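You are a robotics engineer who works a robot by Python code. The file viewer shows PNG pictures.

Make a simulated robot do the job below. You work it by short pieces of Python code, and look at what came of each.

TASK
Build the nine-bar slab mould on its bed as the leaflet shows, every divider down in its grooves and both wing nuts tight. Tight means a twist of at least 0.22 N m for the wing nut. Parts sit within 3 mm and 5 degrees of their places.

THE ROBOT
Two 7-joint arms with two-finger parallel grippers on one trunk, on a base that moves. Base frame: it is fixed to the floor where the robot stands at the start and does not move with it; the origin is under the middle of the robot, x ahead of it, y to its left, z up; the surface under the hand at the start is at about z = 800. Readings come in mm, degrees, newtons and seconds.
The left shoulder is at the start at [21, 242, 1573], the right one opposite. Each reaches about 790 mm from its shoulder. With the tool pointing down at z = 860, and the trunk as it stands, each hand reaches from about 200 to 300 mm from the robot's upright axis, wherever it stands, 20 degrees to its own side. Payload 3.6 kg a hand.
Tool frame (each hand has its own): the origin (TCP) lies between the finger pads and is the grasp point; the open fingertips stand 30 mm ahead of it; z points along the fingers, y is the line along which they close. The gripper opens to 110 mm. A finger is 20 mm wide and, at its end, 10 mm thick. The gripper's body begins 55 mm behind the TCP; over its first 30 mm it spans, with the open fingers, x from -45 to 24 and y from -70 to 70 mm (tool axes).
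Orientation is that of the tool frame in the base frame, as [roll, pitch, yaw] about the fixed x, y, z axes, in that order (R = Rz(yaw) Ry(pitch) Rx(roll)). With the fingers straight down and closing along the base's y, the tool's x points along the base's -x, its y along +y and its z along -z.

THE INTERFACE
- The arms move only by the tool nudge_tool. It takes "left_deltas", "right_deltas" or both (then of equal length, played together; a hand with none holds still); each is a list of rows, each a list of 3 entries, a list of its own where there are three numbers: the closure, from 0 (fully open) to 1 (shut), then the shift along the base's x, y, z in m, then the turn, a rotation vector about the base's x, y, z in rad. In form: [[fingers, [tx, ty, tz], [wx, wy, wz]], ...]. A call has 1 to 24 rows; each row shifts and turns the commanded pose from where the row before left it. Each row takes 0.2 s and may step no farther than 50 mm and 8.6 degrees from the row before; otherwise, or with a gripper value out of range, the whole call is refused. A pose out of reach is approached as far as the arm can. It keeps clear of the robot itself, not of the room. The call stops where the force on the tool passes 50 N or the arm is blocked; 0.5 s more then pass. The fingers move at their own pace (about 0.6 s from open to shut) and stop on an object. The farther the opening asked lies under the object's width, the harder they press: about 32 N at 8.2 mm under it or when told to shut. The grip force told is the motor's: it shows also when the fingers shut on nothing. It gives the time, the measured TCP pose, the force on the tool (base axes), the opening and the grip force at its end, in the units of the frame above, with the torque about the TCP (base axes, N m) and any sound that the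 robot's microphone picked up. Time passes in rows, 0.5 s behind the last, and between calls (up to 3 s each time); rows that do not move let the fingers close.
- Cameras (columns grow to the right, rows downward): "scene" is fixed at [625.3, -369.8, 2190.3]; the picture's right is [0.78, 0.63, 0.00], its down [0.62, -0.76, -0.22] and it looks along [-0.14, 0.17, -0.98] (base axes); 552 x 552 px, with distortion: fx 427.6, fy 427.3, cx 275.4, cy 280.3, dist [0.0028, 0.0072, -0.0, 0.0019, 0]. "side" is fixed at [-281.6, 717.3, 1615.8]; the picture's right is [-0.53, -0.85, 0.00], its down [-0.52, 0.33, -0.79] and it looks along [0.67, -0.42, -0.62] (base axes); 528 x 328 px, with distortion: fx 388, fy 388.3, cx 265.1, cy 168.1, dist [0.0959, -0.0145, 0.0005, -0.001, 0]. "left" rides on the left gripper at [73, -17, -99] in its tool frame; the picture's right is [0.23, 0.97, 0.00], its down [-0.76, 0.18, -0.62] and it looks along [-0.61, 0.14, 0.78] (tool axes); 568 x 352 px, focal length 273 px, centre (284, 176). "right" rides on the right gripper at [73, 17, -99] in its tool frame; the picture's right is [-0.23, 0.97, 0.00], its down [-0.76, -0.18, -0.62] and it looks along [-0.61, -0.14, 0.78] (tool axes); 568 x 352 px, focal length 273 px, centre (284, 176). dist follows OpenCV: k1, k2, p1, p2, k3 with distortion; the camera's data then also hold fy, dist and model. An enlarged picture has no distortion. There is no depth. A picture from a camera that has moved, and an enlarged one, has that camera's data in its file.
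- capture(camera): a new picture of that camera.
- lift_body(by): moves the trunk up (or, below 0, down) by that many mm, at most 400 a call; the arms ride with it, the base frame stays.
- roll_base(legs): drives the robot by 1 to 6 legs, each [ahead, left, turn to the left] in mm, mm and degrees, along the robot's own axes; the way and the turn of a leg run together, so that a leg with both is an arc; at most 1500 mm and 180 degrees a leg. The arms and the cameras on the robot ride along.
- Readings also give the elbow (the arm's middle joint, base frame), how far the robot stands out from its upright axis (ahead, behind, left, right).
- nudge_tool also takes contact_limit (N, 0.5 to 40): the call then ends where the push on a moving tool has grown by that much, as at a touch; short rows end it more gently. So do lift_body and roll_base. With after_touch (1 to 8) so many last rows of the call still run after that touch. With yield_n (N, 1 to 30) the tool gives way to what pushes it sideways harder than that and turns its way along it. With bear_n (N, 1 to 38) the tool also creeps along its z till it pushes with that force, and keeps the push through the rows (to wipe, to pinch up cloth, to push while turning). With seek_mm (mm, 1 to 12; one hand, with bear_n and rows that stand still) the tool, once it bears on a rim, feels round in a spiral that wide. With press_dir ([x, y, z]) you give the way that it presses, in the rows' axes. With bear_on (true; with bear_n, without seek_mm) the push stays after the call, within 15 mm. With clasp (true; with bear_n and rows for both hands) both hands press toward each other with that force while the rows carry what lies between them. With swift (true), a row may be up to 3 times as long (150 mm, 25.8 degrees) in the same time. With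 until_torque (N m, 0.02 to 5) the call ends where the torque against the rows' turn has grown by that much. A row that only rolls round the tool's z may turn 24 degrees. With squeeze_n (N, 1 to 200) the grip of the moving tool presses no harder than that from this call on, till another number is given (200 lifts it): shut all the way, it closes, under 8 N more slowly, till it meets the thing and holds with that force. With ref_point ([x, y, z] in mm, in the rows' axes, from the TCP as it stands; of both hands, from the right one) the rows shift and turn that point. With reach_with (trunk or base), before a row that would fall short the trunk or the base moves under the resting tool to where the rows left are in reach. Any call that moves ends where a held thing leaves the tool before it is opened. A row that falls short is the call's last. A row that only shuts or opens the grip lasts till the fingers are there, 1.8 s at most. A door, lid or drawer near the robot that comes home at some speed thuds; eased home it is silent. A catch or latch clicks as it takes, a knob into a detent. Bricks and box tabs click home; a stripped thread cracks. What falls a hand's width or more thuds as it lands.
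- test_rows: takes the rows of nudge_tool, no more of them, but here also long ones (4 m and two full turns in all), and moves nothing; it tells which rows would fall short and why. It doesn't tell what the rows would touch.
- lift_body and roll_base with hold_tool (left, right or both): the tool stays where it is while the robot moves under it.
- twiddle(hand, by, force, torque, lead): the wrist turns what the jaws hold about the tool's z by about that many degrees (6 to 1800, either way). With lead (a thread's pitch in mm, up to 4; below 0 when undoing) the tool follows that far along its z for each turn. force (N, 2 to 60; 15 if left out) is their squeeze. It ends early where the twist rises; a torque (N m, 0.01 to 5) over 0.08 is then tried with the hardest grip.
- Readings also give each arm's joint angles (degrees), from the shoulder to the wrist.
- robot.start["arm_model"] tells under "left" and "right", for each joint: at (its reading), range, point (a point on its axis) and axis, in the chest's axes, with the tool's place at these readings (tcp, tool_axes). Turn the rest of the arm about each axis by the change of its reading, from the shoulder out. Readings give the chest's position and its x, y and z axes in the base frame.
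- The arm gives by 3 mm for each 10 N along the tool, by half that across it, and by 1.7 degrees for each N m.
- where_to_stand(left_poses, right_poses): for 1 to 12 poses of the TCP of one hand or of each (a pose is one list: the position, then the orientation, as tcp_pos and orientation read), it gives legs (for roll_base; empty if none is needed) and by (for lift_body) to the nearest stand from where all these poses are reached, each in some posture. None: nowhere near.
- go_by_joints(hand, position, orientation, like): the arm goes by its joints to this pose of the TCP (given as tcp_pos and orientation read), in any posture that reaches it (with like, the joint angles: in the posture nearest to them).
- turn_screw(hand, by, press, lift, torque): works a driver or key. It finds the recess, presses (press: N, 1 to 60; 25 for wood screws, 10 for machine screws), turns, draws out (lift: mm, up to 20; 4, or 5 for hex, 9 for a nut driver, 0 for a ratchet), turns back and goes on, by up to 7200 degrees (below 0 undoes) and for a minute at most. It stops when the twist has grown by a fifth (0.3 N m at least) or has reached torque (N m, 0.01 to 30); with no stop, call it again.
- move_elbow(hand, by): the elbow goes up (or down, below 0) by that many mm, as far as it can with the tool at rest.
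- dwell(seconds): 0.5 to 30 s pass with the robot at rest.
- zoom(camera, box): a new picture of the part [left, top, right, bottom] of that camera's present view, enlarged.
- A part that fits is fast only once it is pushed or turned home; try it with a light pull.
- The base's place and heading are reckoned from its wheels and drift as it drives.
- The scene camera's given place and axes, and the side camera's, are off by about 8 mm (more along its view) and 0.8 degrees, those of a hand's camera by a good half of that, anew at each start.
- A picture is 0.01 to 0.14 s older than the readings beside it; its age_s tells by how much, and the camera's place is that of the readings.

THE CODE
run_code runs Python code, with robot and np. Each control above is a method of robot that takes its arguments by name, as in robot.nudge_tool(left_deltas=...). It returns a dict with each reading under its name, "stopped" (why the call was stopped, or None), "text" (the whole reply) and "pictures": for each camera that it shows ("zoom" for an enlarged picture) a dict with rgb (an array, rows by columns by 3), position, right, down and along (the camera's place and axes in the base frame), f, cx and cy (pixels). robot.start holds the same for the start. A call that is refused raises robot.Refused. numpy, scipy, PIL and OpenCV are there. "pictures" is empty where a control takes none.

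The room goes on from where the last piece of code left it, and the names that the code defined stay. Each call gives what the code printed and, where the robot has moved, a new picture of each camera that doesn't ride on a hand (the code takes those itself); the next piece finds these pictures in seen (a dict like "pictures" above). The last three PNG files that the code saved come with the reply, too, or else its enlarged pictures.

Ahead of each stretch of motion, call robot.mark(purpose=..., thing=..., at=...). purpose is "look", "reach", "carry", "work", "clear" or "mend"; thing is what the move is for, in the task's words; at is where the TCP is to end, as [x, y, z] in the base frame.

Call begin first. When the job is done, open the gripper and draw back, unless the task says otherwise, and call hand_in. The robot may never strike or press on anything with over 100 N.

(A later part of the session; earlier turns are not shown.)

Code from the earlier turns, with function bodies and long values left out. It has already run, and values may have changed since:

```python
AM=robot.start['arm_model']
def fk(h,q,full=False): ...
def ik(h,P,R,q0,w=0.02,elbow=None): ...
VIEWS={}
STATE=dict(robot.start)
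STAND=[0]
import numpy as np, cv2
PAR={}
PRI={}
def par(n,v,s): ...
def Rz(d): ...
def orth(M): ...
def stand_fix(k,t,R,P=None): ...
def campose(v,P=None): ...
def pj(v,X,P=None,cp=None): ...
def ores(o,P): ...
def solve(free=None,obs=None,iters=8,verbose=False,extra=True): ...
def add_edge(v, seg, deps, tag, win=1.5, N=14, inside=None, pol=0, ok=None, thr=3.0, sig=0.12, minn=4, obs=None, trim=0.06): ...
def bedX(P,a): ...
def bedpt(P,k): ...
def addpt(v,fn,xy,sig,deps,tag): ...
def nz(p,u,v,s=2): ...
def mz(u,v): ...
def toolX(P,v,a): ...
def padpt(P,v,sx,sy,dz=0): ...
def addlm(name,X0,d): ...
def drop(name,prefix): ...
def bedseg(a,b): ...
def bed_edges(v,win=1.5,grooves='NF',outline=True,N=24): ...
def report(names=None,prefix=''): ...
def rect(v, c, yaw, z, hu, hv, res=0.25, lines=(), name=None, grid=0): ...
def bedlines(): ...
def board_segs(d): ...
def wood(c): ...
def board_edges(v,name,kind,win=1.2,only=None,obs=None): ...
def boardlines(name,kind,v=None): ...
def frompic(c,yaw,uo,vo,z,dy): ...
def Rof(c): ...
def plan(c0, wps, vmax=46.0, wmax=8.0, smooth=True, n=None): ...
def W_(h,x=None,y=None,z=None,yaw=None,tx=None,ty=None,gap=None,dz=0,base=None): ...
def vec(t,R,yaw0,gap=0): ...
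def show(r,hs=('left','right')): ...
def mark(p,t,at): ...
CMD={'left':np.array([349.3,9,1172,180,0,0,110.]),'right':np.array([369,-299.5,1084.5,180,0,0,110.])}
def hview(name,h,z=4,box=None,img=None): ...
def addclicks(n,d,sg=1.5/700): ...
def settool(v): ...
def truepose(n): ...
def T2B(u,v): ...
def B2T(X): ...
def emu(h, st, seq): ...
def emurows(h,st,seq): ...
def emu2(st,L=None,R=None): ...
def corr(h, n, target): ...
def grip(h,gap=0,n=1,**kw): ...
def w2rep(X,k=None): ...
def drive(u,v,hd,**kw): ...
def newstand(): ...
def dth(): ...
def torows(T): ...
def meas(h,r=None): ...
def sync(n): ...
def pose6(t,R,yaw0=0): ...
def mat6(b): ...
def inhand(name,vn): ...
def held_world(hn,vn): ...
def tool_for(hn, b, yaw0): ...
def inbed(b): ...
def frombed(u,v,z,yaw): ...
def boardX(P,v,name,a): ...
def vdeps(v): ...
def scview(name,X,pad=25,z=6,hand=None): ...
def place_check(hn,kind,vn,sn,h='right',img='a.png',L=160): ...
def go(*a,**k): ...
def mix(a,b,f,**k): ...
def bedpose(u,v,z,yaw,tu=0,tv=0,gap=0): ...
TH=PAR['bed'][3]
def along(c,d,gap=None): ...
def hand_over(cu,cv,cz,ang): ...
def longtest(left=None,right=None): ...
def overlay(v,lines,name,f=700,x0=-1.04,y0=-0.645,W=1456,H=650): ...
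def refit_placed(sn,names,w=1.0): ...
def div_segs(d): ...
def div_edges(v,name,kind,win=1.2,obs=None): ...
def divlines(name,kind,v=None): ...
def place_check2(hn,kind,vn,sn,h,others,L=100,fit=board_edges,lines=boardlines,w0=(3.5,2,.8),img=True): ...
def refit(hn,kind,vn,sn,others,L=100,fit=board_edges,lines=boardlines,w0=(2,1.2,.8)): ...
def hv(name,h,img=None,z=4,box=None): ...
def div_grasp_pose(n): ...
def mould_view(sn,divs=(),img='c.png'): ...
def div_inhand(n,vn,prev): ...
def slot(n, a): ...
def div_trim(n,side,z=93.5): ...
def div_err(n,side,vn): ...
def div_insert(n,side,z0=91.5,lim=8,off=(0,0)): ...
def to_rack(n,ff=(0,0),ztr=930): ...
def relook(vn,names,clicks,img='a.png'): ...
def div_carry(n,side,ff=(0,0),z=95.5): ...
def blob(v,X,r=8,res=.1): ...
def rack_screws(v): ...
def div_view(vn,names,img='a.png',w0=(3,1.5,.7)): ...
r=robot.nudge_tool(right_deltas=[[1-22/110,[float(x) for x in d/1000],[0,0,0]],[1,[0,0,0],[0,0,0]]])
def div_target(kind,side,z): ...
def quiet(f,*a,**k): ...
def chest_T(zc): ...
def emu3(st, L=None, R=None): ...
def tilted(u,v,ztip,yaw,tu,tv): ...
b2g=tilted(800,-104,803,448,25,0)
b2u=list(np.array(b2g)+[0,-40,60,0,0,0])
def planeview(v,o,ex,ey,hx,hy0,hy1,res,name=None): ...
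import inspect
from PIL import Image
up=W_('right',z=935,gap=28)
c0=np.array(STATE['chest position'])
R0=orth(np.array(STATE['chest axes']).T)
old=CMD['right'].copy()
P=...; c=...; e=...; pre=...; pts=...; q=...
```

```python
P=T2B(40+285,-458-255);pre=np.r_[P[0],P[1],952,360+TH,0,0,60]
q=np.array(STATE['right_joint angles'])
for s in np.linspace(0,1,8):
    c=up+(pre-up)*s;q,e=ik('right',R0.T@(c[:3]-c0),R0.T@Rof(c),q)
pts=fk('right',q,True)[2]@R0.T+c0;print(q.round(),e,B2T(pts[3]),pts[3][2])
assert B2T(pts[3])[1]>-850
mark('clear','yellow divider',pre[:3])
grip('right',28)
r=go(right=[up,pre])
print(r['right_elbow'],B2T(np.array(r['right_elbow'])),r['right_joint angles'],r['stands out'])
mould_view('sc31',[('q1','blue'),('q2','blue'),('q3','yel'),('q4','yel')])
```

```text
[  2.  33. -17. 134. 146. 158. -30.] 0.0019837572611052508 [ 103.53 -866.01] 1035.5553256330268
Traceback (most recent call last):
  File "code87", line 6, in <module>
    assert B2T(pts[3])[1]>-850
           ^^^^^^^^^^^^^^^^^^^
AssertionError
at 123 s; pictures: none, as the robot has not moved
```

```python
P=T2B(40+300,-458-240);pre=np.r_[P[0],P[1],935,360+TH,0,0,60]
up=W_('right',z=925,gap=28)
q=np.array(STATE['right_joint angles'])
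for s in np.linspace(0,1,8):
    c=up+(pre-up)*s;q,e=ik('right',R0.T@(c[:3]-c0),R0.T@Rof(c),q)
pts=fk('right',q,True)[2]@R0.T+c0;print(q.round(),e,B2T(pts[3]),pts[3][2])
assert B2T(pts[3])[1]>-862
mark('clear','yellow divider',pre[:3])
grip('right',28)
r=go(right=[up,pre])
print(r['right_elbow'],B2T(np.array(r['right_elbow'])),r['right_joint angles'],r['stands out'])
mould_view('sc31',[('q1','blue'),('q2','blue'),('q3','yel'),('q4','yel')])
```

```text
[  4.  29. -19. 129. 144. 155. -31.] 0.0014506035258359713 [ 111.33 -843.93] 1023.9576841531118
t 123.4 stopped: None {"right joints allow a turn about the tool's z of": [10.0, -180.0]}
  right [ 490.49 -474.23  867.4   368.42    0.14   -0.28] cmd [ 491.8  -472.8   867.56  368.31    0.23   -0.35] F [-0.5, -0.9, 1.1] T [-0.07, 0.0, -0.01] gap 28.1 grip 0.0 
     q [ 15.  -2. -28.  96. 133. 135. -21.] elbow [263.8, -648.3, 999.6]
t 125.7 stopped: None {"right joints allow a turn about the tool's z of": [210.0, -160.0]}
  right [ 431.65 -648.25  936.8   368.22    0.      0.  ] cmd [ 433.19 -644.32  935.    367.94    0.      0.  ] F [-0.8, -0.1, 0.1] T [-0.02, -0.01, -0.02] gap 60.4 grip 0.2 
     q [  2.  28. -17. 130. 140. 158. -35.] elbow [219.2, -818.0, 1023.0]
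[219.2, -818.0, 1023.0] [ 104.06 -840.44] [2.5, 27.6, -17.1, 129.5, 140.4, 158.0, -35.4] [442.0, 276.0, 559.0, 448.0]
pA [-90.46  -0.96  45.     0.     0.    89.96]
pB [ 90.73   0.17  45.     0.     0.   -89.99]
pR [   1.12 -123.38   45.      0.      0.    180.38]
pL [  0.54 123.22  45.     0.     0.     0.41]
q1 [ 28.35  -0.28  45.     0.     0.   -90.02]
q2 [-26.8   -0.66  45.     0.     0.   -90.  ]
q3 [ 0.52 39.52 45.    0.    0.    0.27]
q4 [  0.97 -40.13  45.     0.     0.     0.35]
at 126 s; pictures: scene, side, c.png
```

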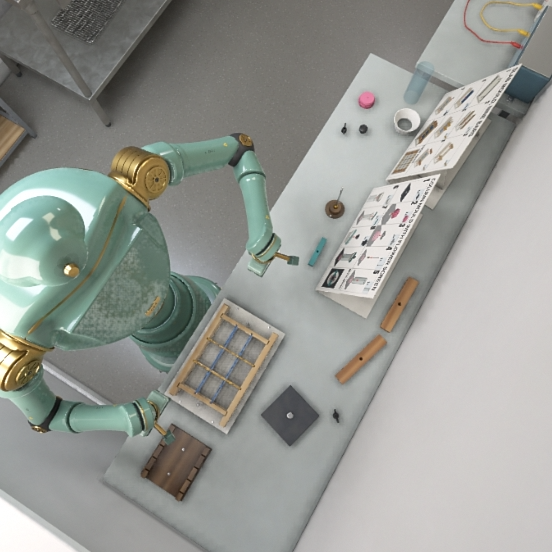

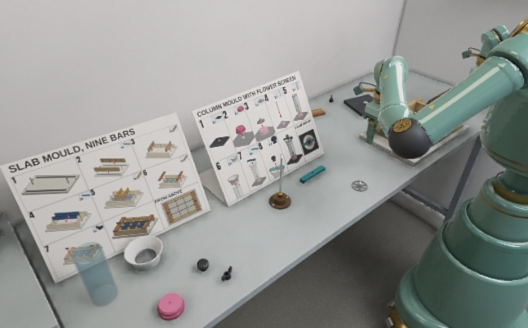

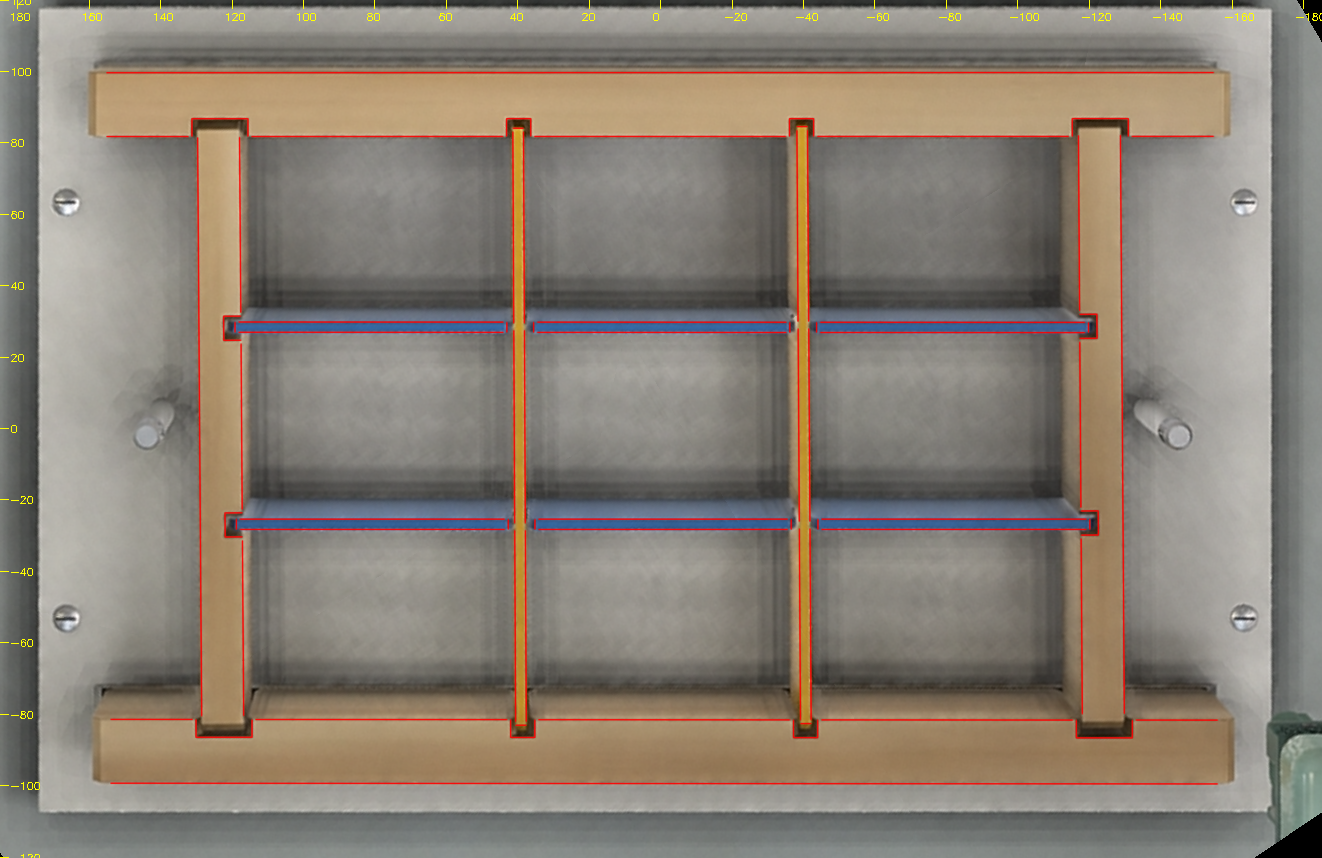

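```python
def bar_segs(d):
    L,w,t=d
    return {'s0':([-L+3,w,0],[-14,w,0],[0,-1,0]),'s1':([14,w,0],[L-3,w,0],[0,-1,0]),'s2':([-L+3,-w,0],[-14,-w,0],[0,1,0]),'s3':([14,-w,0],[L-3,-w,0],[0,1,0]),
            'e0':([-L,-w+2,0],[-L,w-2,0],[1,0,0]),'e1':([L,-w+2,0],[L,w-2,0],[-1,0,0])}
def brown(c): return c[0]>c[2]*1.45 and c[0]>c[1]*1.12 and c[0]>35
def bar_edges(v,name,kind='bar',win=1.2,obs=None,only=None):
    if obs is None: drop(v['name'],name+':')
    o=boardX(PAR,v,name,[0,0,0])[0];cnt={}
    for k,(a,b_,ins) in bar_segs(PAR[kind]).items():
        if only and k not in only: continue
        ins=boardX(PAR,v,name,ins)[0]-o
        hidden=(campose(v)[0]-boardX(PAR,v,name,a)[0])@ins>0
        dz=0 if hidden else 1
        seg=lambda P,v,k=k,dz=dz:boardX(P,v,name,np.array(bar_segs(P[kind])[k][:2],float)-[0,0,dz*P[kind][2]])
        cnt[k]=add_edge(v,seg,[name,kind],name+':'+k+('b' if dz else 't'),win,14 if k[0]=='s' else 8,ins,ok=lambda a,b_:brown(a) and not brown(b_),thr=2.0,trim=.04,sig=.15,minn=4,obs=obs)
    return cnt
def barlines(name,kind='bar',v=None):
    L,w,t=PAR[kind];a=np.linspace(0,2*np.pi,25);box=np.array([[-L,-w,0],[L,-w,0],[L,w,0],[-L,w,0],[-L,-w,0]])
    return [boardX(PAR,v,name,X) for X in(box,box-[0,0,t],np.c_[6.5*np.cos(a),6.5*np.sin(a),0*a])]
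par('bar',[99,18,12],[1,1,2])
for n,(u,vv,yw) in {'B1':(785,-262,72.5),'B2':(809.5,-41.5,88)}.items():
    P=T2B(u,vv);par(n,[P[0],P[1],809.4,0,0,yw+TH],[5,5,1e-6,1e-6,1e-6,3])
    v=scview('sc32'+n,[boardX(PAR,None,n,[s*105,t*25,0])[0] for s in(1,-1) for t in(1,-1)])
for w in(3,1.5,.8):
    for n in('B1','B2'): print(bar_edges(VIEWS['sc32'+n],n,'bar',w))
    solve(free=['B1','B2','bar'],iters=4)
print(PAR['bar'],[(PAR[n],B2T(PAR[n][:3]),PAR[n][5]-TH) for n in('B1','B2')]);report(['sc32B1','sc32B2'])
ims=[rect(VIEWS['sc32'+n],PAR[n],PAR[n][5]+90,PAR[n][2],28,110,.17,barlines(n),None,10) for n in('B1','B2')]
Image.fromarray(np.vstack(ims)).save('a.png')
hv('r45','right','b.png')
```

```text
{'s0': 14, 's1': 14, 's2': 14, 's3': 14, 'e0': 7, 'e1': 7}
{'s0': 14, 's1': 14, 's2': 14, 's3': 14, 'e0': 0, 'e1': 8}
{'s0': 14, 's1': 14, 's2': 14, 's3': 14, 'e0': 7, 'e1': 7}
{'s0': 14, 's1': 14, 's2': 14, 's3': 14, 'e0': 8, 'e1': 8}
{'s0': 14, 's1': 14, 's2': 14, 's3': 14, 'e0': 8, 'e1': 6}
{'s0': 14, 's1': 14, 's2': 14, 's3': 14, 'e0': 8, 'e1': 8}
[98.7  18.03  3.79] [(array([ 813.39, -150.93,  809.4 ,    0.  ,    0.  ,   80.44]), array([ 784.73, -261.88]), np.float64(72.49700802158729)), (array([808.09,  71.68, 809.4 ,   0.  ,   0.  ,  96.03]), array([810.25, -40.68]), np.float64(88.0899059424358))]
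sc32B1 B1:s0b -0.30/0.02(14) B1:s1b -0.29/0.04(14) B1:s2t -0.29/0.02(14) B1:s3t -0.29/0.01(14) B1:e0b -0.01/0.04(8) B1:e1t -0.01/0.05(6)
sc32B2 B2:s0b 0.30/0.04(14) B2:s1b 0.33/0.02(14) B2:s2t 0.29/0.02(14) B2:s3t 0.33/0.03(14) B2:e0b 0.02/0.05(8) B2:e1t 0.02/0.02(8)
r45 cam-implied minus reading (tool axes) [ 0.79  0.72 -1.09] [-0.04 -0.   -0.24]
at 126 s; pictures: a.png, b.png
```

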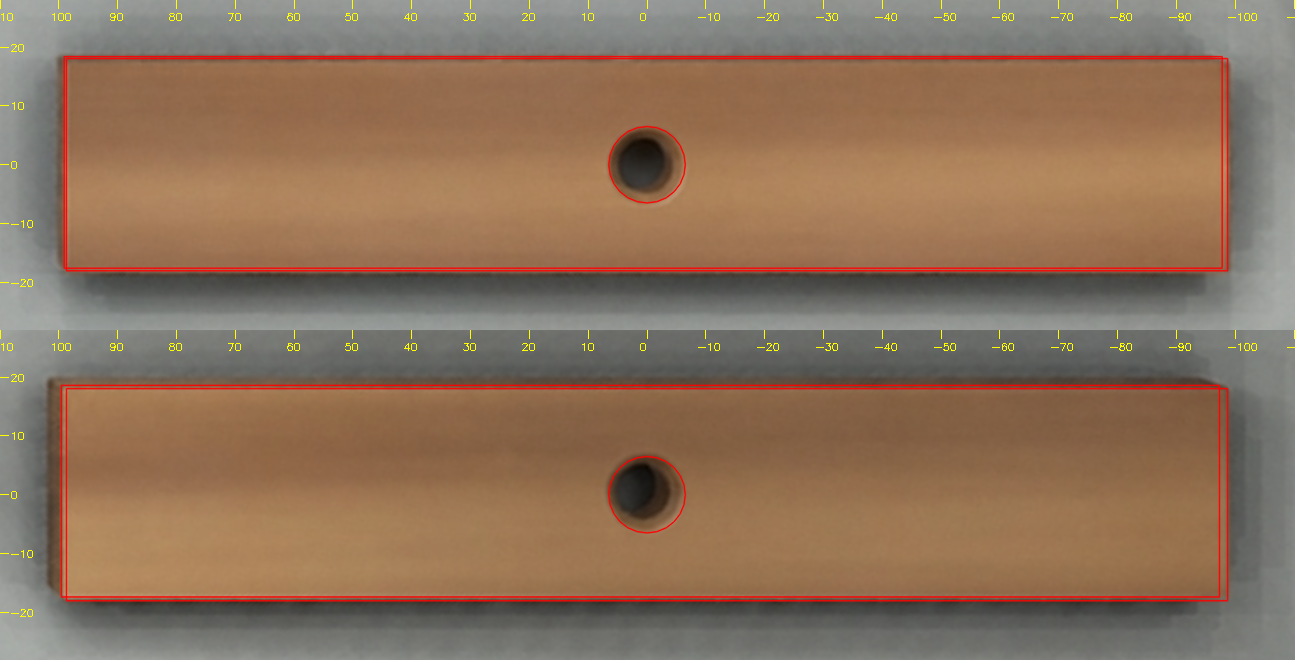

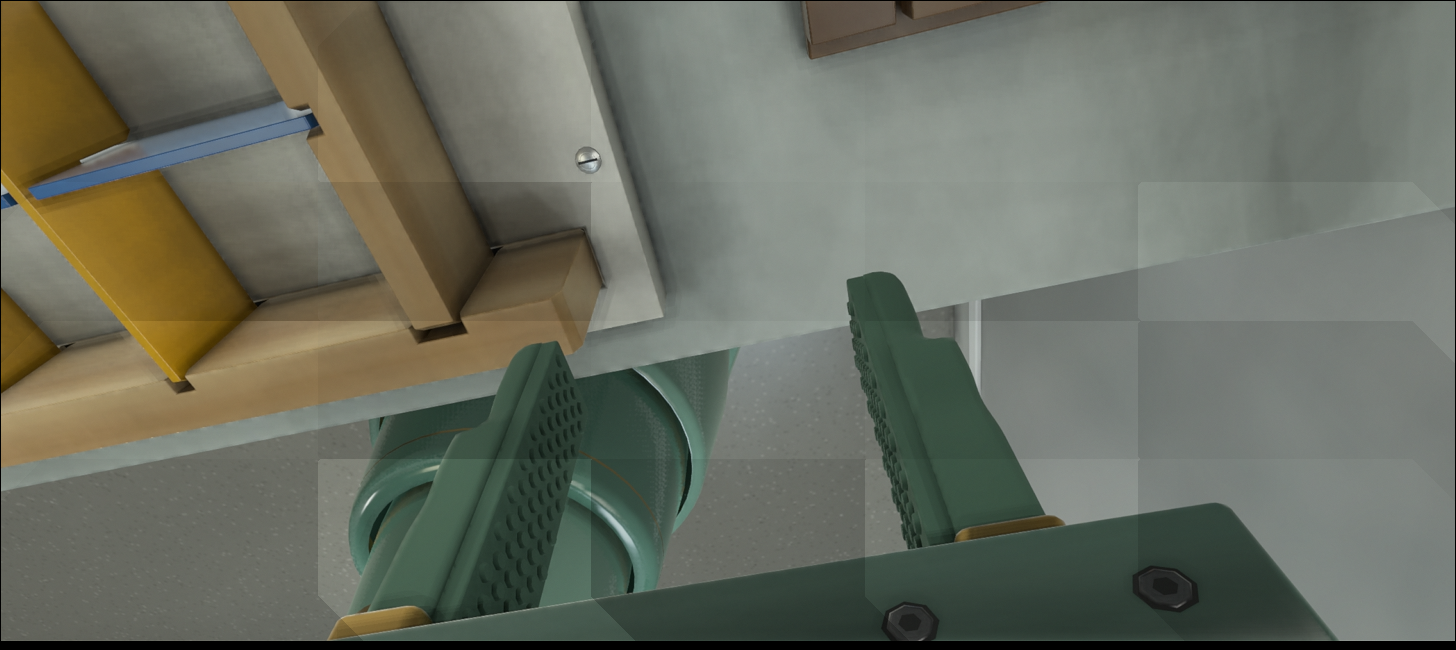

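```python
PAR['bar'][:]=[99,18,12];PRI['bar'][0][:]=[99,18,12];PRI['bar'][1][:]=[.3,.3,1]
mark('reach','clamp bar',np.r_[PAR['B1'][:2],829])
r=drive(120,-170,40)
print(r['text'][:600])
print(B2T(CMD['right'][:3]),B2T(CMD['left'][:3]))
```

```text
leg [174.41 249.27] 39.72247848707708
t 128.2 stopped: None 
  left [172.77 302.01 964.3   46.72   0.13   0.29] cmd [170.64 299.27 960.    46.04   0.     0.  ] F [-0.3, 0.4, 0.0] T [0.03, 0.0, 0.04] gap 59.1 grip 0.0 
     q [  25.   53.  -38.  124.   98. -124.  -87.] elbow [-116.2, 291.5, 1123.9]
  right [520.83 -87.57 937.2  406.82   0.     0.  ] cmd [515.77 -89.08 935.   406.04   0.     0.  ] F [0.8, 0.0, 0.2] T [0.0, 0.02, -0.02] gap 60.4 grip 0.1 
     q [  2.  28. -17. 130. 140. 158. -35.] elbow [459.6, -352.2, 1023.4]
robot [138.7, -137.8, 46.4] chest [156.1, -123.4, 1302.4]
clock: 128.2
left_tcp_pos: [171.6, 299.9, 964.3]
left_orientation: [-179.7, 0.1, 46.8]
left_force: [-0.3, 0.4, 0.0]
left_torque: [0.03, 0.0, 0.04]
left_finger_gap: 59.1
left_grasp_force: 0.0
left_joint angles: [25.0, 53.4, -38.3, 123.7, 98.4, -123.6, -87.1]
left_elbow: [-116.2, 291.5, 1123.9]
right_tcp_pos: [520.2, -89.2, 937.2]
right_orientation: [180.0, 0.0, 46.9]
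right_force: [0.8, 0.0, 0.2]
right_torque: [0.0, 0.02, -0.02]
right_finger_gap: 60.4
right_grasp_force: 0.1
right_joint angles: [2.5, 27.6, -17.1, 129.5, 140.4, 158.0, -35.4]
right_elbow: [459.6, -352.2, 1023.4]
trunk travel left (
[ 498.51 -159.49] [210.36 272.82]
at 128 s; pictures: scene, side
```

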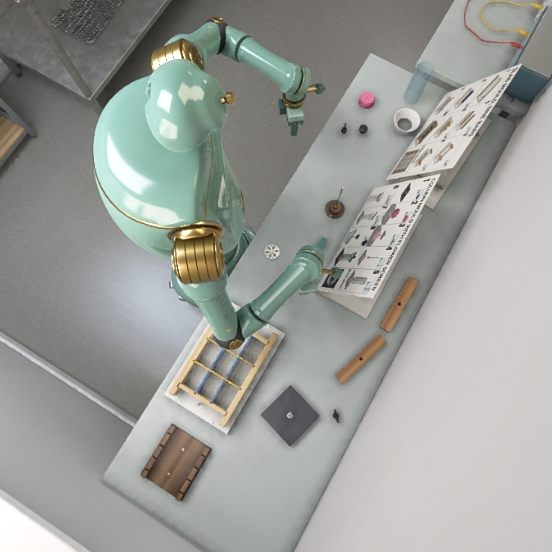

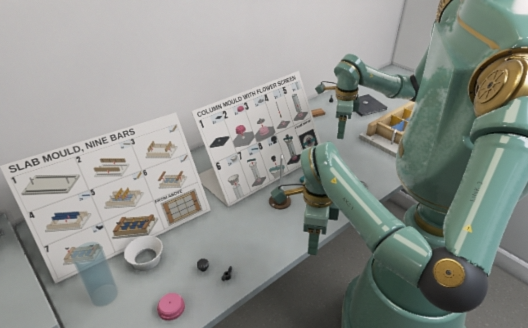

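```python
hv('r46','right','a.png');hv('l14','left','b.png')
for n in('r46','l14'):
    v=VIEWS[n]
    for k in ['teal','flower','pink','nut2','bs1','bs2','tNL','sNL','sFL','cNL','cFL']:
        X=PAR[k][None] if k in PAR else bedpt(PAR,k)
        q=pj(v,X)[0];print(n,k,((q-[-1.04,-.645])*700).round())
```

```text
r46 cam-implied minus reading (tool axes) [-0.18  1.36 -0.29] [-0.03 -0.   -0.04]
l14 cam-implied minus reading (tool axes) [-0.47  0.77  0.79] [-0.06  0.04  0.1 ]
r46 teal [246.  32.]
r46 flower [430. 459.]
r46 pink [-4916. -1262.]
r46 nut2 [-2099.  -346.]
r46 bs1 [-346. -155.]
r46 bs2 [-682. -297.]
r46 tNL [1073.  675.]
r46 sNL [894. 611.]
r46 sFL [1065.  440.]
r46 cNL [821. 666.]
r46 cFL [1160.  318.]
l14 teal [1726.  338.]
l14 flower [1376.  576.]
l14 pink [ -773. -6999.]
l14 nut2 [  783. -1064.]
l14 bs1 [1629.   70.]
l14 bs2 [1632. -103.]
l14 tNL [1657.  849.]
l14 sNL [1446.  758.]
l14 sFL [1678.  697.]
l14 cNL [1349.  777.]
l14 cFL [1806.  655.]
at 128 s; pictures: a.png, b.png
```

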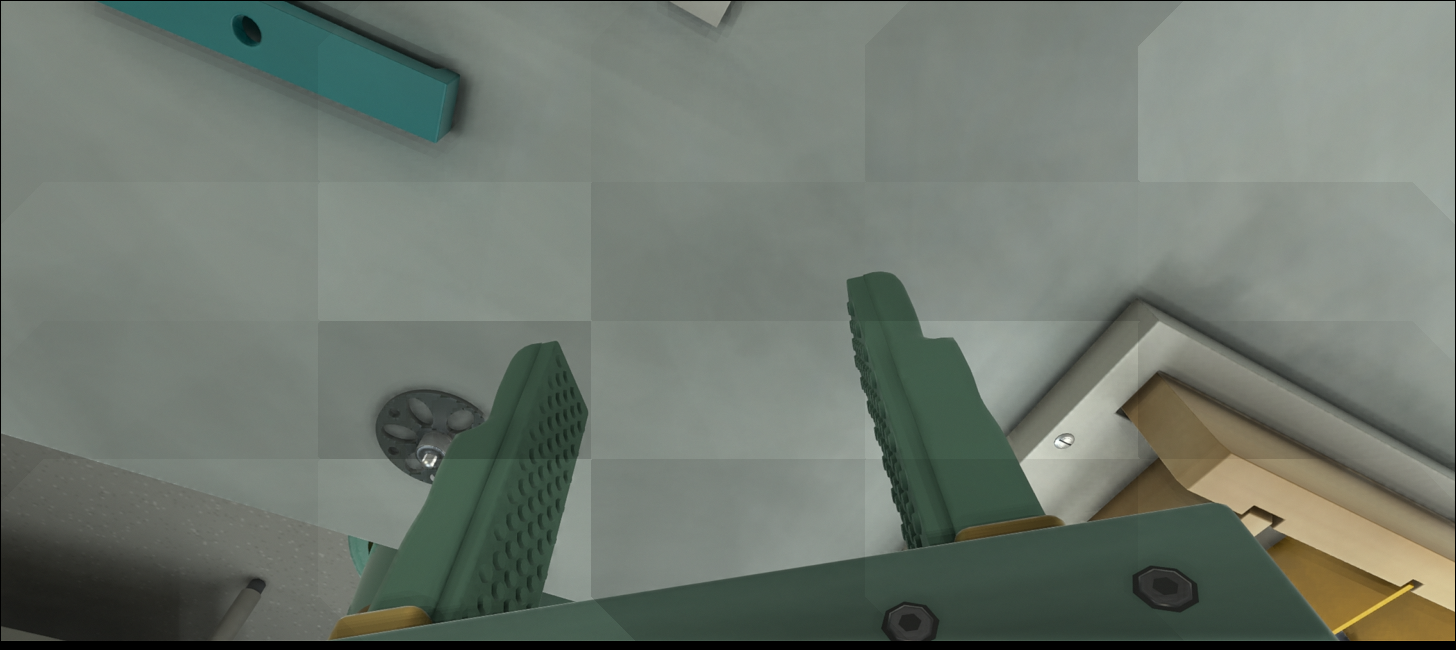

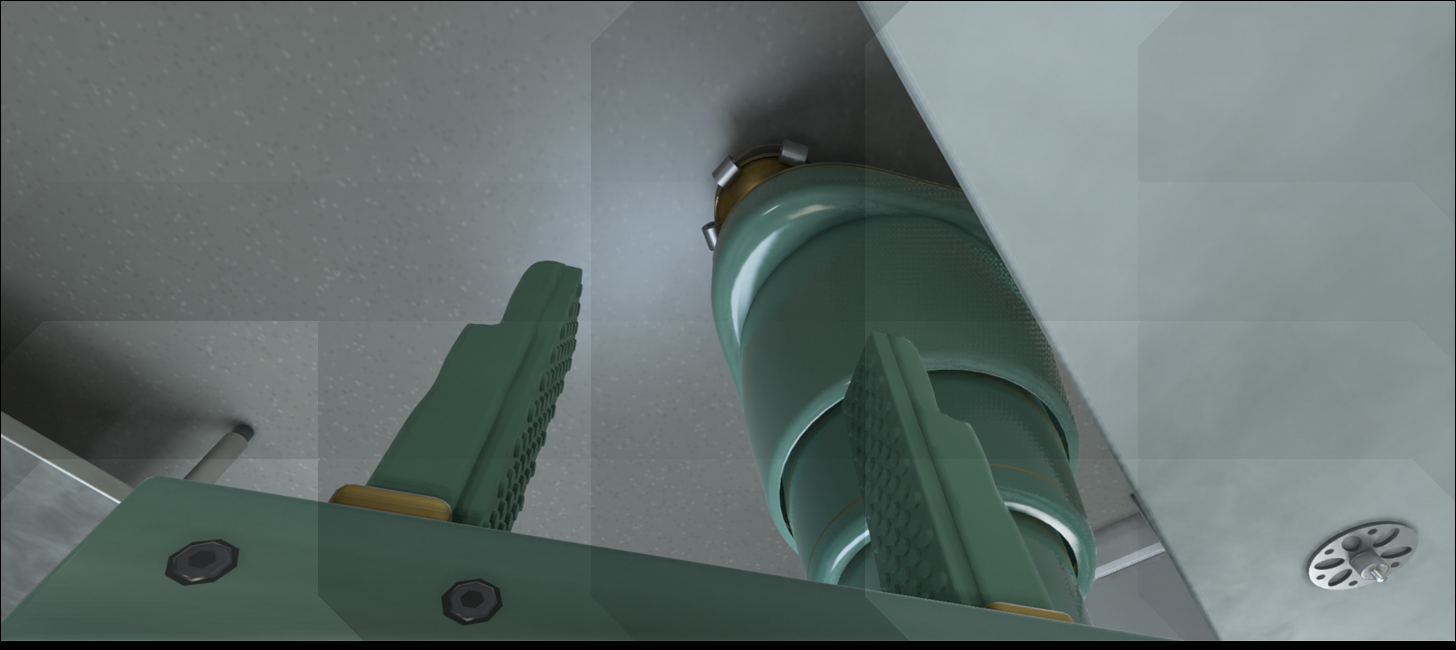

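```python
addclicks('r46',{'teal':(247,30.5),'flower':(430,459),'sFL':(1064.5,440.5),'cFL':(1160,318)})
addclicks('l14',{'flower':(1376,575)})
print(STAND,PAR['stand2'],PRI['stand2'])
s=solve(free=['stand2','v_r46','v_l14'],iters=5);print(PAR['stand2'],s['stand2'],PAR['v_r46'],PAR['v_l14'])
sync('r46');sync('l14')
rx,ry,rh=STATE['robot x, y, heading'];st=list(B2T(np.array([rx,ry,0])))+[rh-TH];print(st)
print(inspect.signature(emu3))
Rseq=[[560,-290,900,410],[700,-300,890,425],[785,-262,870,432.5],[785,-262,829,432.5],[780,-275,900,430],[650,-450,935,400],[420,-638,935,360],[420,-638,888,360],[420,-638,935,360],[640,-400,920,410],b2u,b2g,b2u]
Lseq=[[346,430,900,16],[346,430,833,16]]
for cz in(1303,1273,1258,1243):
    print(cz);emu3(st+[cz],L=Lseq,R=Rseq)
```

```text
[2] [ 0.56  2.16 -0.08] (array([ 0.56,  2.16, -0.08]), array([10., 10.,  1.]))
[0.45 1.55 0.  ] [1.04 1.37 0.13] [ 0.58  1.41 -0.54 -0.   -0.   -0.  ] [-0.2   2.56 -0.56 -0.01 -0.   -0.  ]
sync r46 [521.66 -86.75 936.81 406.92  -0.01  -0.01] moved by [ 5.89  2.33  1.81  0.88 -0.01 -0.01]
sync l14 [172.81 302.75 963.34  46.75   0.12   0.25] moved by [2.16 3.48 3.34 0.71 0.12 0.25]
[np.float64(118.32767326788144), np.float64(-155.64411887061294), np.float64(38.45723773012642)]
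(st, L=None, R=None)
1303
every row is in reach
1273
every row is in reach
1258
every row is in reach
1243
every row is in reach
at 128 s; pictures: scene, side
```

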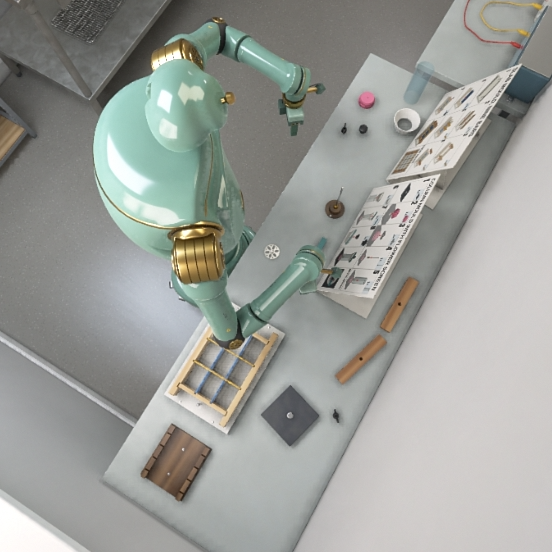

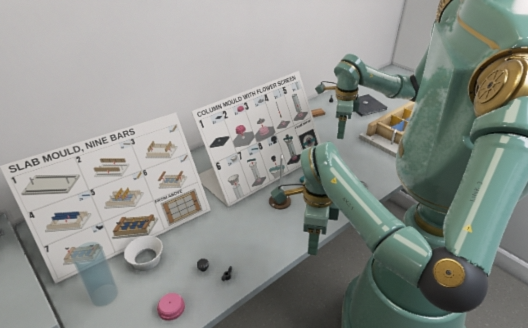

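```python
def TW(p,gap=60):
    p=np.r_[p,np.zeros(6-len(p))];t=Rz(TH)@[p[4],p[5],0];return np.r_[T2B(p[0],p[1])[:2],p[2],p[3]+TH,t[0],t[1],gap]
longtest(right=[TW(p) for p in Rseq],left=[TW(p) for p in Lseq])
def links(h,seq,n=4,q=None,start=None):
    c0=np.array(STATE['chest position']);R0=orth(np.array(STATE['chest axes']).T);c0,R0=stand_fix(STAND[0],c0,R0)
    q=np.array(STATE[h+'_joint angles']) if q is None else q;a=CMD[h].copy() if start is None else start
    for b_ in seq:
        for s in np.linspace(0,1,n+1)[1:]:
            c=a+(b_-a)*s;q,e=ik(h,R0.T@(c[:3]-c0),R0.T@Rof(c),q)
        pts=fk(h,q,True)[2]@R0.T+c0;a=b_
        f=lambda p:np.r_[B2T(p),p[2]].round()
        print(f(b_[:3]),'q',q.round(),'e %.0f'%e,'elbow',f(pts[3]),'wrist',f(pts[5]))
    return q
links('right',[TW(p) for p in Rseq]);links('left',[TW(p) for p in Lseq])
```

```text
every row is in reach
[ 560. -290.  900.] q [-16.  27.  13. 124. 160. 135. -57.] e 0 elbow [ 344. -474. 1032.] wrist [ 560. -290. 1090.]
[ 700. -300.  890.] q [  7.  31.  14.  94. 163. 130. -84.] e 0 elbow [ 441. -422. 1039.] wrist [ 700. -300. 1080.]
[ 785. -262.  870.] q [ 28.  28.   8.  64. 163. 116. -91.] e 0 elbow [ 509. -349. 1066.] wrist [ 785. -262. 1060.]
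[ 785. -262.  829.] q [ 30.  25.  12.  54. 163. 105. -90.] e 0 elbow [ 507. -331. 1063.] wrist [ 785. -262. 1019.]
[ 780. -275.  900.] q [ 26.  32.   8.  71. 163. 124. -91.] e 0 elbow [ 508. -371. 1069.] wrist [ 780. -275. 1090.]
[ 650. -450.  935.] q [-14.  32.  42. 106. 163. 141. -82.] e 0 elbow [ 374. -495. 1052.] wrist [ 650. -450. 1125.]
[ 420. -638.  935.] q [-32.   4.  87. 112. 163. 142. -89.] e 0 elbow [ 197. -470. 1049.] wrist [ 420. -638. 1125.]
[ 420. -638.  888.] q [-25.   2.  88. 106. 161. 132. -89.] e 0 elbow [ 212. -443. 1029.] wrist [ 420. -638. 1078.]
[ 420. -638.  935.] q [-32.   4.  87. 112. 163. 142. -89.] e 0 elbow [ 197. -470. 1049.] wrist [ 420. -638. 1125.]
[ 640. -400.  920.] q [-10.  26.  36. 109. 155. 144. -90.] e 0 elbow [ 369. -465. 1032.] wrist [ 640. -400. 1110.]
[ 800. -157.  890.] q [  39.   15.   29.   57.  163.  111. -117.] e 0 elbow [ 513. -271. 1072.] wrist [ 800. -237. 1062.]
[ 800. -117.  830.] q [  47.   12.   36.   33.  163.   88. -113.] e 0 elbow [ 531. -243. 1098.] wrist [ 800. -197. 1002.]
[ 800. -157.  890.] q [  39.   14.   31.   57.  161.  111. -118.] e 0 elbow [ 512. -268. 1072.] wrist [ 800. -237. 1062.]
[346. 430. 900.] q [  48.   28.  -39.   60.   79. -108. -153.] e 0 elbow [  91.  294. 1115.] wrist [ 346.  430. 1090.]
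[346. 430. 833.] q [  48.   22.  -41.   44.   71.  -92. -166.] e 0 elbow [ 115.  277. 1107.] wrist [ 346.  430. 1023.]
at 128 s; pictures: scene, side
```

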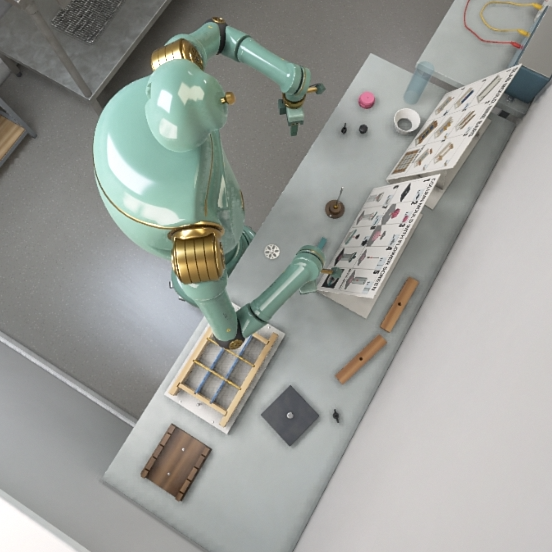

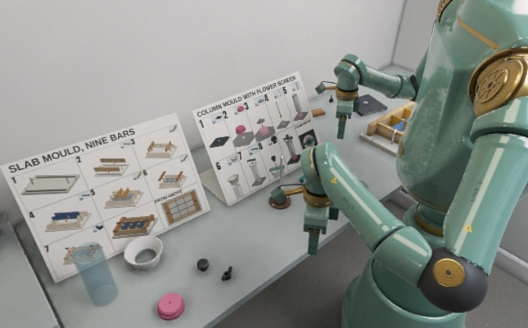

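```python
B=PAR['B1'];g1=np.r_[B[0],B[1],829.5,B[5]+360,0,0,62]
mark('reach','clamp bar',g1[:3])
r=go(right=[TW([575,-285,918,412],62),TW([700,-298,895,425],62),W_('right',base=g1,z=872),W_('right',base=g1,z=841)])
v=hv('r47','right')
for w in(4,2,1):
    print(bar_edges(v,'B1','bar',w));solve(free=['v_r47'],iters=4)
report(['r47']);print(PAR['v_r47'],truepose('r47'),g1)
overlay(v,barlines('B1'),'a.png')
```

```text
t 131.5 stopped: None {"right joints allow a turn about the tool's z of": [290.0, -80.0]}
  right [ 811.85 -150.11  837.3   440.2     0.02    0.1 ] cmd [ 813.39 -150.93  841.    440.44    0.      0.  ] F [-0.2, 0.8, 0.4] T [0.0, 0.01, -0.02] gap 61.3 grip 0.1 
     q [  32.   16.   28.   58.  144.  110. -102.] elbow [531.0, -223.2, 1058.4]
r47 cam-implied minus reading (tool axes) [-0.63  0.73 -2.59] [-0.13  0.16 -0.16]
{'s0': 8, 's1': 9, 's2': 12, 's3': 7, 'e0': 0, 'e1': 0}
{'s0': 8, 's1': 9, 's2': 12, 's3': 7, 'e0': 0, 'e1': 0}
{'s0': 8, 's1': 9, 's2': 12, 's3': 8, 'e0': 0, 'e1': 0}
r47 B1:s0t -0.00/0.02(8) B1:s1t 0.01/0.01(9) B1:s2b 0.04/0.04(12) B1:s3b -0.03/0.00(8)
[-0.66  1.32 -0.09  0.    0.    0.05] [ 811.49 -149.17  838.51  440.34    0.09    0.02] [ 813.39 -150.93  829.5   440.44    0.      0.     62.  ]
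at 132 s; pictures: scene, side, a.png
```

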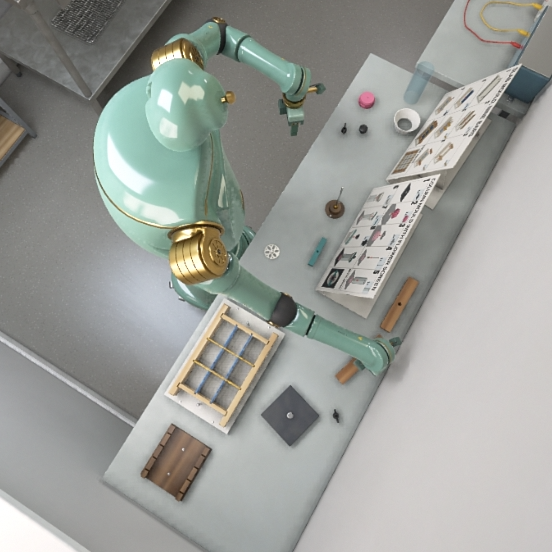

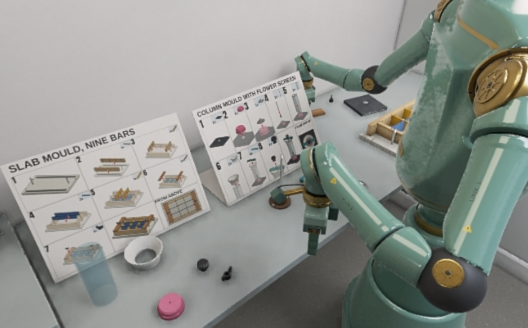

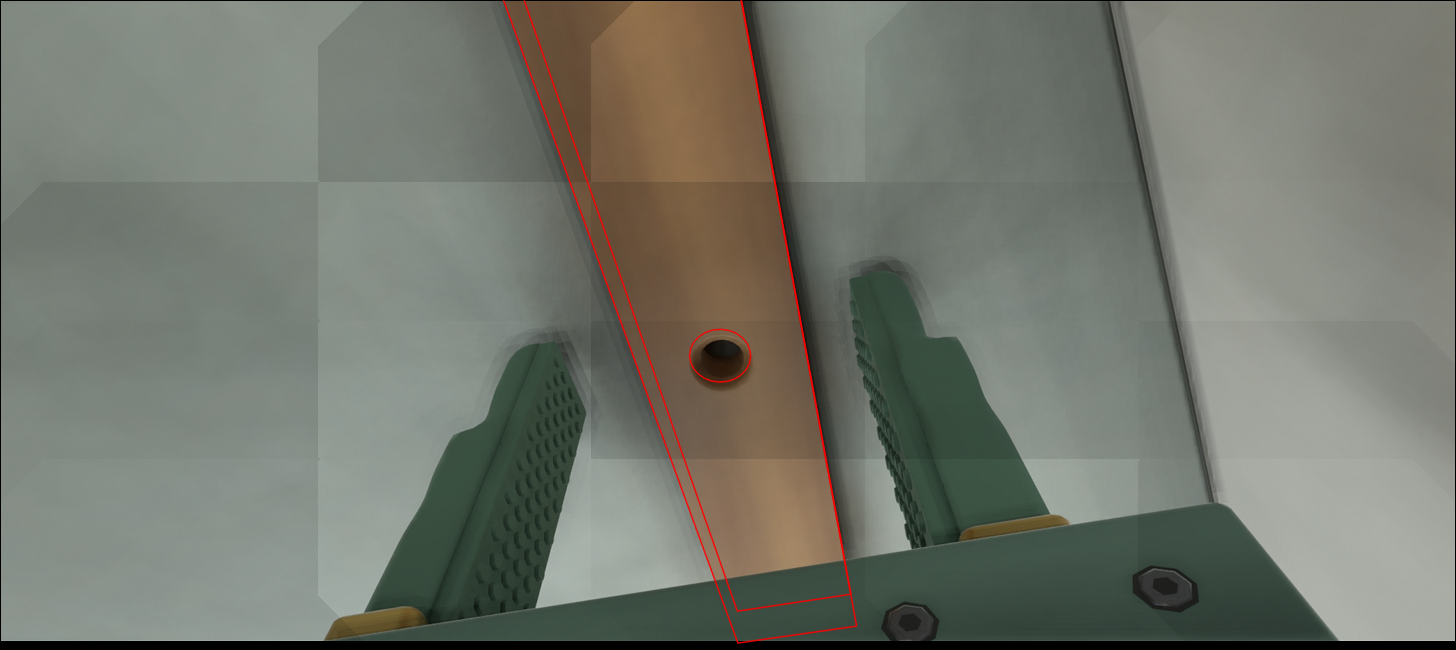

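```python
par('hole',[6.5,4.5,2],[.3,.2,.4])
def hole_edges(v,name,win=1.0,rings=(0,1),n=16,obs=None):
    if obs is None: drop(v['name'],name+':h')
    cnt=[0,0]
    for ring in rings:
        for i in range(n):
            a=2*np.pi*i/n;e=np.array([np.cos(a),np.sin(a),0]);t=np.array([-e[1],e[0],0])
            def seg(P,v,e=e,t=t,ring=ring):
                c=e*P['hole'][ring]-[0,0,ring*P['hole'][2]];return boardX(P,v,name,[c-.4*t,c+.4*t])
            ins=boardX(PAR,v,name,-e)[0]-boardX(PAR,v,name,[0,0,0])[0]
            cnt[ring]+=add_edge(v,seg,[name,'hole'],name+':h%d_%d'%(ring,i),win,3,ins,thr=1.5,trim=0,sig=.25,minn=2,obs=obs) or 0
    return cnt
v=VIEWS['r47']
addpt(v,lambda P,v:boardX(P,v,'B1',[0,0,0]),mz(721,362),2/700,['B1'],'clk')
solve(free=['v_r47'],iters=4);drop('r47','clk')
for w in(.9,.6):
    print(hole_edges(v,'B1',w));bar_edges(v,'B1','bar',1);s=solve(free=['v_r47','hole'],iters=4)
print(PAR['hole'],PAR['v_r47'],s['v_r47'],truepose('r47'))
rect(v,PAR['B1'],PAR['B1'][5],PAR['B1'][2],22,30,.06,barlines('B1'),'a.png',5)
```

```text
[36, 45]
[8, 14]
[6.5 4.5 2. ] [-0.66  1.32 -0.09  0.    0.    0.05] [0.23 1.28 0.28 0.07 0.07 0.04] [ 811.49 -149.17  838.51  440.34    0.09    0.02]
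at 132 s; pictures: a.png
```

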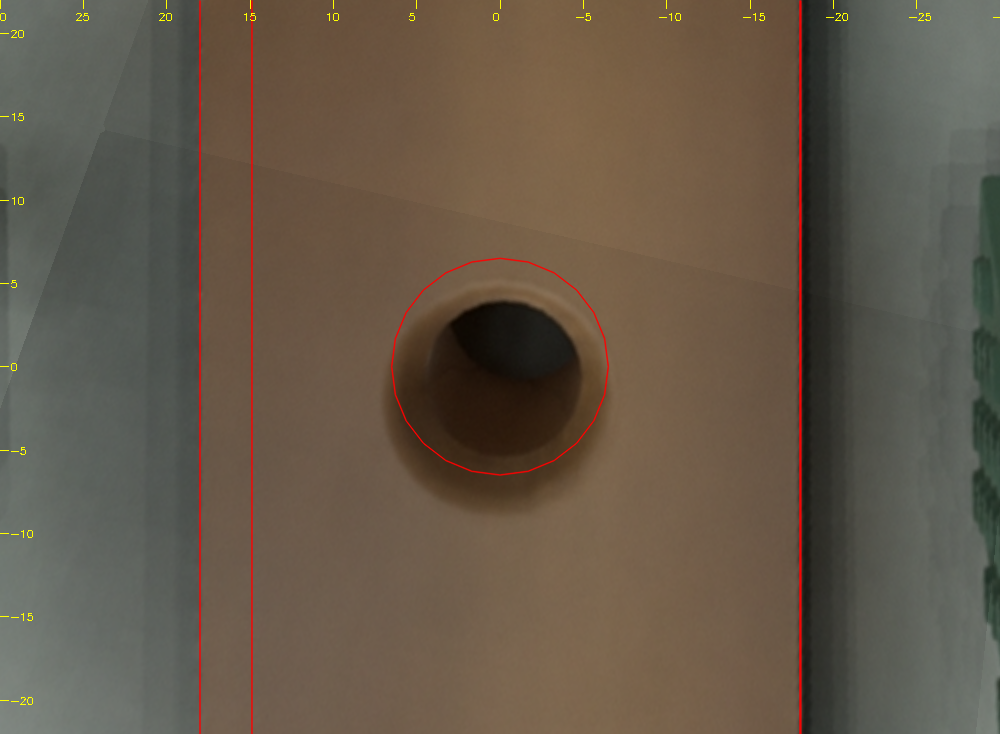

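```python
PAR['hole'][:]=PRI['hole'][0][:]=[6.9,4.6,1.9]
addpt(v,lambda P,v:boardX(P,v,'B1',[0,0,0]),mz(721,362),1/700,['B1'],'clk')
solve(free=['v_r47'],iters=4);drop('r47','clk')
for w in(.8,.5):
    bar_edges(v,'B1','bar',1);print(hole_edges(v,'B1',w));s=solve(free=['v_r47','hole'],iters=4)
print(PAR['hole'],PAR['v_r47'],s['v_r47'],truepose('r47'))
sync('r47')
assert np.linalg.norm(CMD['right'][:2]-g1[:2])<7
g1[2]=830.0
r=go(right=[g1],vmax=6,smooth=False,contact_limit=10)
grip('right',0)
v=hv('r48','right')
for w in(3,1.2,.6):
    bar_edges(v,'B1','bar',w);hole_edges(v,'B1',min(w,1));s=solve(free=['v_r48'],iters=4)
print(PAR['v_r48'],truepose('r48'),inhand('B1','r48'))
overlay(v,barlines('B1'),'a.png')
```

```text
[45, 45]
[41, 46]
[6.71 4.69 2.2 ] [-0.27  3.24 -0.18  0.01  0.02  0.05] [0.09 0.18 0.28 0.07 0.07 0.04] [ 811.88 -147.24  838.42  440.34    0.1     0.04]
sync r47 [ 811.88 -147.24  838.42  440.34    0.1     0.04] moved by [-1.5   3.69 -2.58 -0.1   0.1   0.04]
t 132.3 stopped: None {"right joints allow a turn about the tool's z of": [290.0, -80.0]}
  right [ 813.85 -152.81  830.6   440.2     0.02    0.1 ] cmd [ 813.39 -150.93  830.    440.44    0.      0.  ] F [-0.3, 0.1, -0.7] T [-0.03, 0.04, 0.02] gap 61.3 grip 0.1 
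     q [  33.   16.   29.   55.  144.  107. -101.] elbow [535.4, -222.3, 1059.6]
t 133.5 stopped: None {"right joints allow a turn about the tool's z of": [290.0, -80.0]}
  right [ 814.05 -152.81  830.5   440.6    -0.03   -0.2 ] cmd [ 813.39 -150.93  830.    440.44    0.      0.  ] F [-0.1, -0.8, -0.3] T [0.04, 0.02, -0.02] gap 35.5 grip 31.9 
     q [  33.   16.   29.   55.  144.  107. -101.] elbow [535.4, -222.3, 1059.6]
r48 cam-implied minus reading (tool axes) [-2.   -0.93 -1.14] [ 0.07 -0.14 -0.22]
[ 0.5   3.82  0.01 -0.04  0.02 -0.13] [ 813.93 -149.9   831.08  440.58   -0.14   -0.13] [ -1.06   0.42 -21.68   0.15  -0.12  -0.14]
at 134 s; pictures: scene, side, a.png
```

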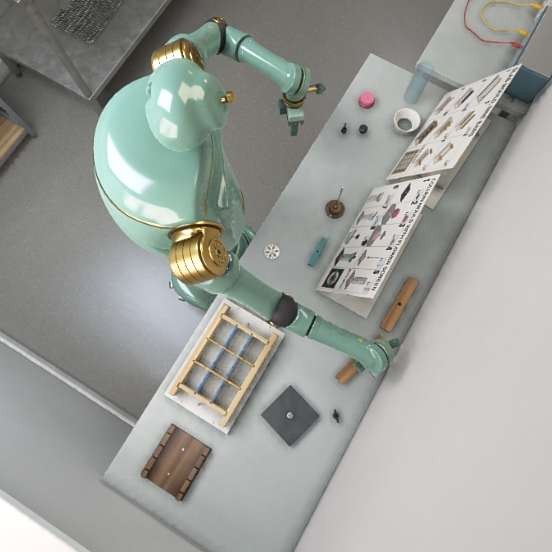

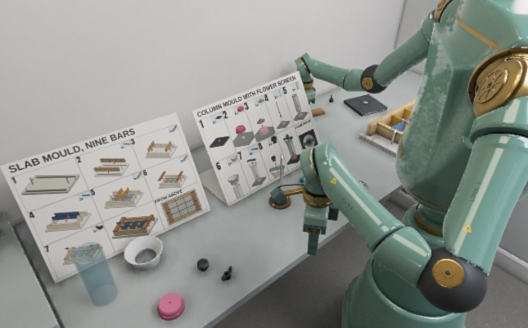

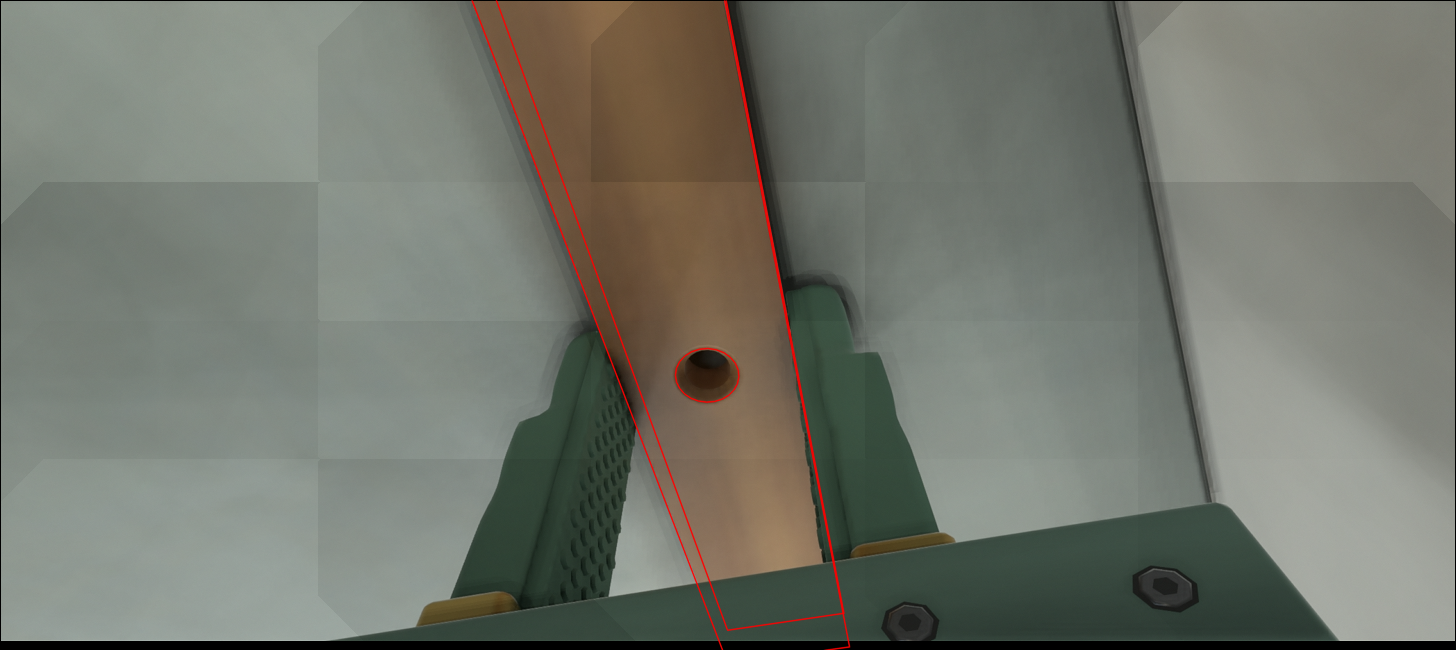

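```python
sync('r48')
par('h_B1',inhand('B1','r48'),[1.5,1,1,1,1.5,1])
tg=tool_for('h_B1',frombed(0,-142.05,64.63+12+8,0),368);print(tg,B2T(tg[:3]))
tg[6]=0
mark('carry','clamp bar',np.r_[tg[:2],893.5])
r=go(right=[W_('right',z=880),TW([750,-340,925,422],0),TW([610,-530,942,388],0),W_('right',base=tg,z=940),tg])
v=hv('r49','right')
overlay(v,barlines('h_B1','bar',v)+bedlines()[:1]+[l for n,k in [('pA','long'),('pB','long'),('pR','end')] for l in boardlines(n,k)],'a.png')
```

```text
sync r48 [ 813.93 -149.9   831.08  440.58   -0.14   -0.13] moved by [ 0.54  1.03  1.08  0.14 -0.14 -0.13]
[ 505.39 -573.9   921.27  368.09   -0.17    0.09    0.  ] [ 421.24 -638.23]
t 137.1 stopped: None {"right joints allow a turn about the tool's z of": [320.0, -80.0]}
  right [ 505.98 -578.43  923.    368.      0.09    0.11] cmd [ 505.39 -573.9   921.27  368.09   -0.17    0.09] F [0.9, 0.3, -0.6] T [-0.01, 0.04, 0.01] gap 35.5 grip 31.9 
     q [ -21.    4.   94.  110.  146.  149. -106.] elbow [291.6, -405.1, 1022.2]
r49 cam-implied minus reading (tool axes) [ 0.5  -0.06  1.09] [-0.08  0.02 -0.12]
at 137 s; pictures: scene, side, a.png
```

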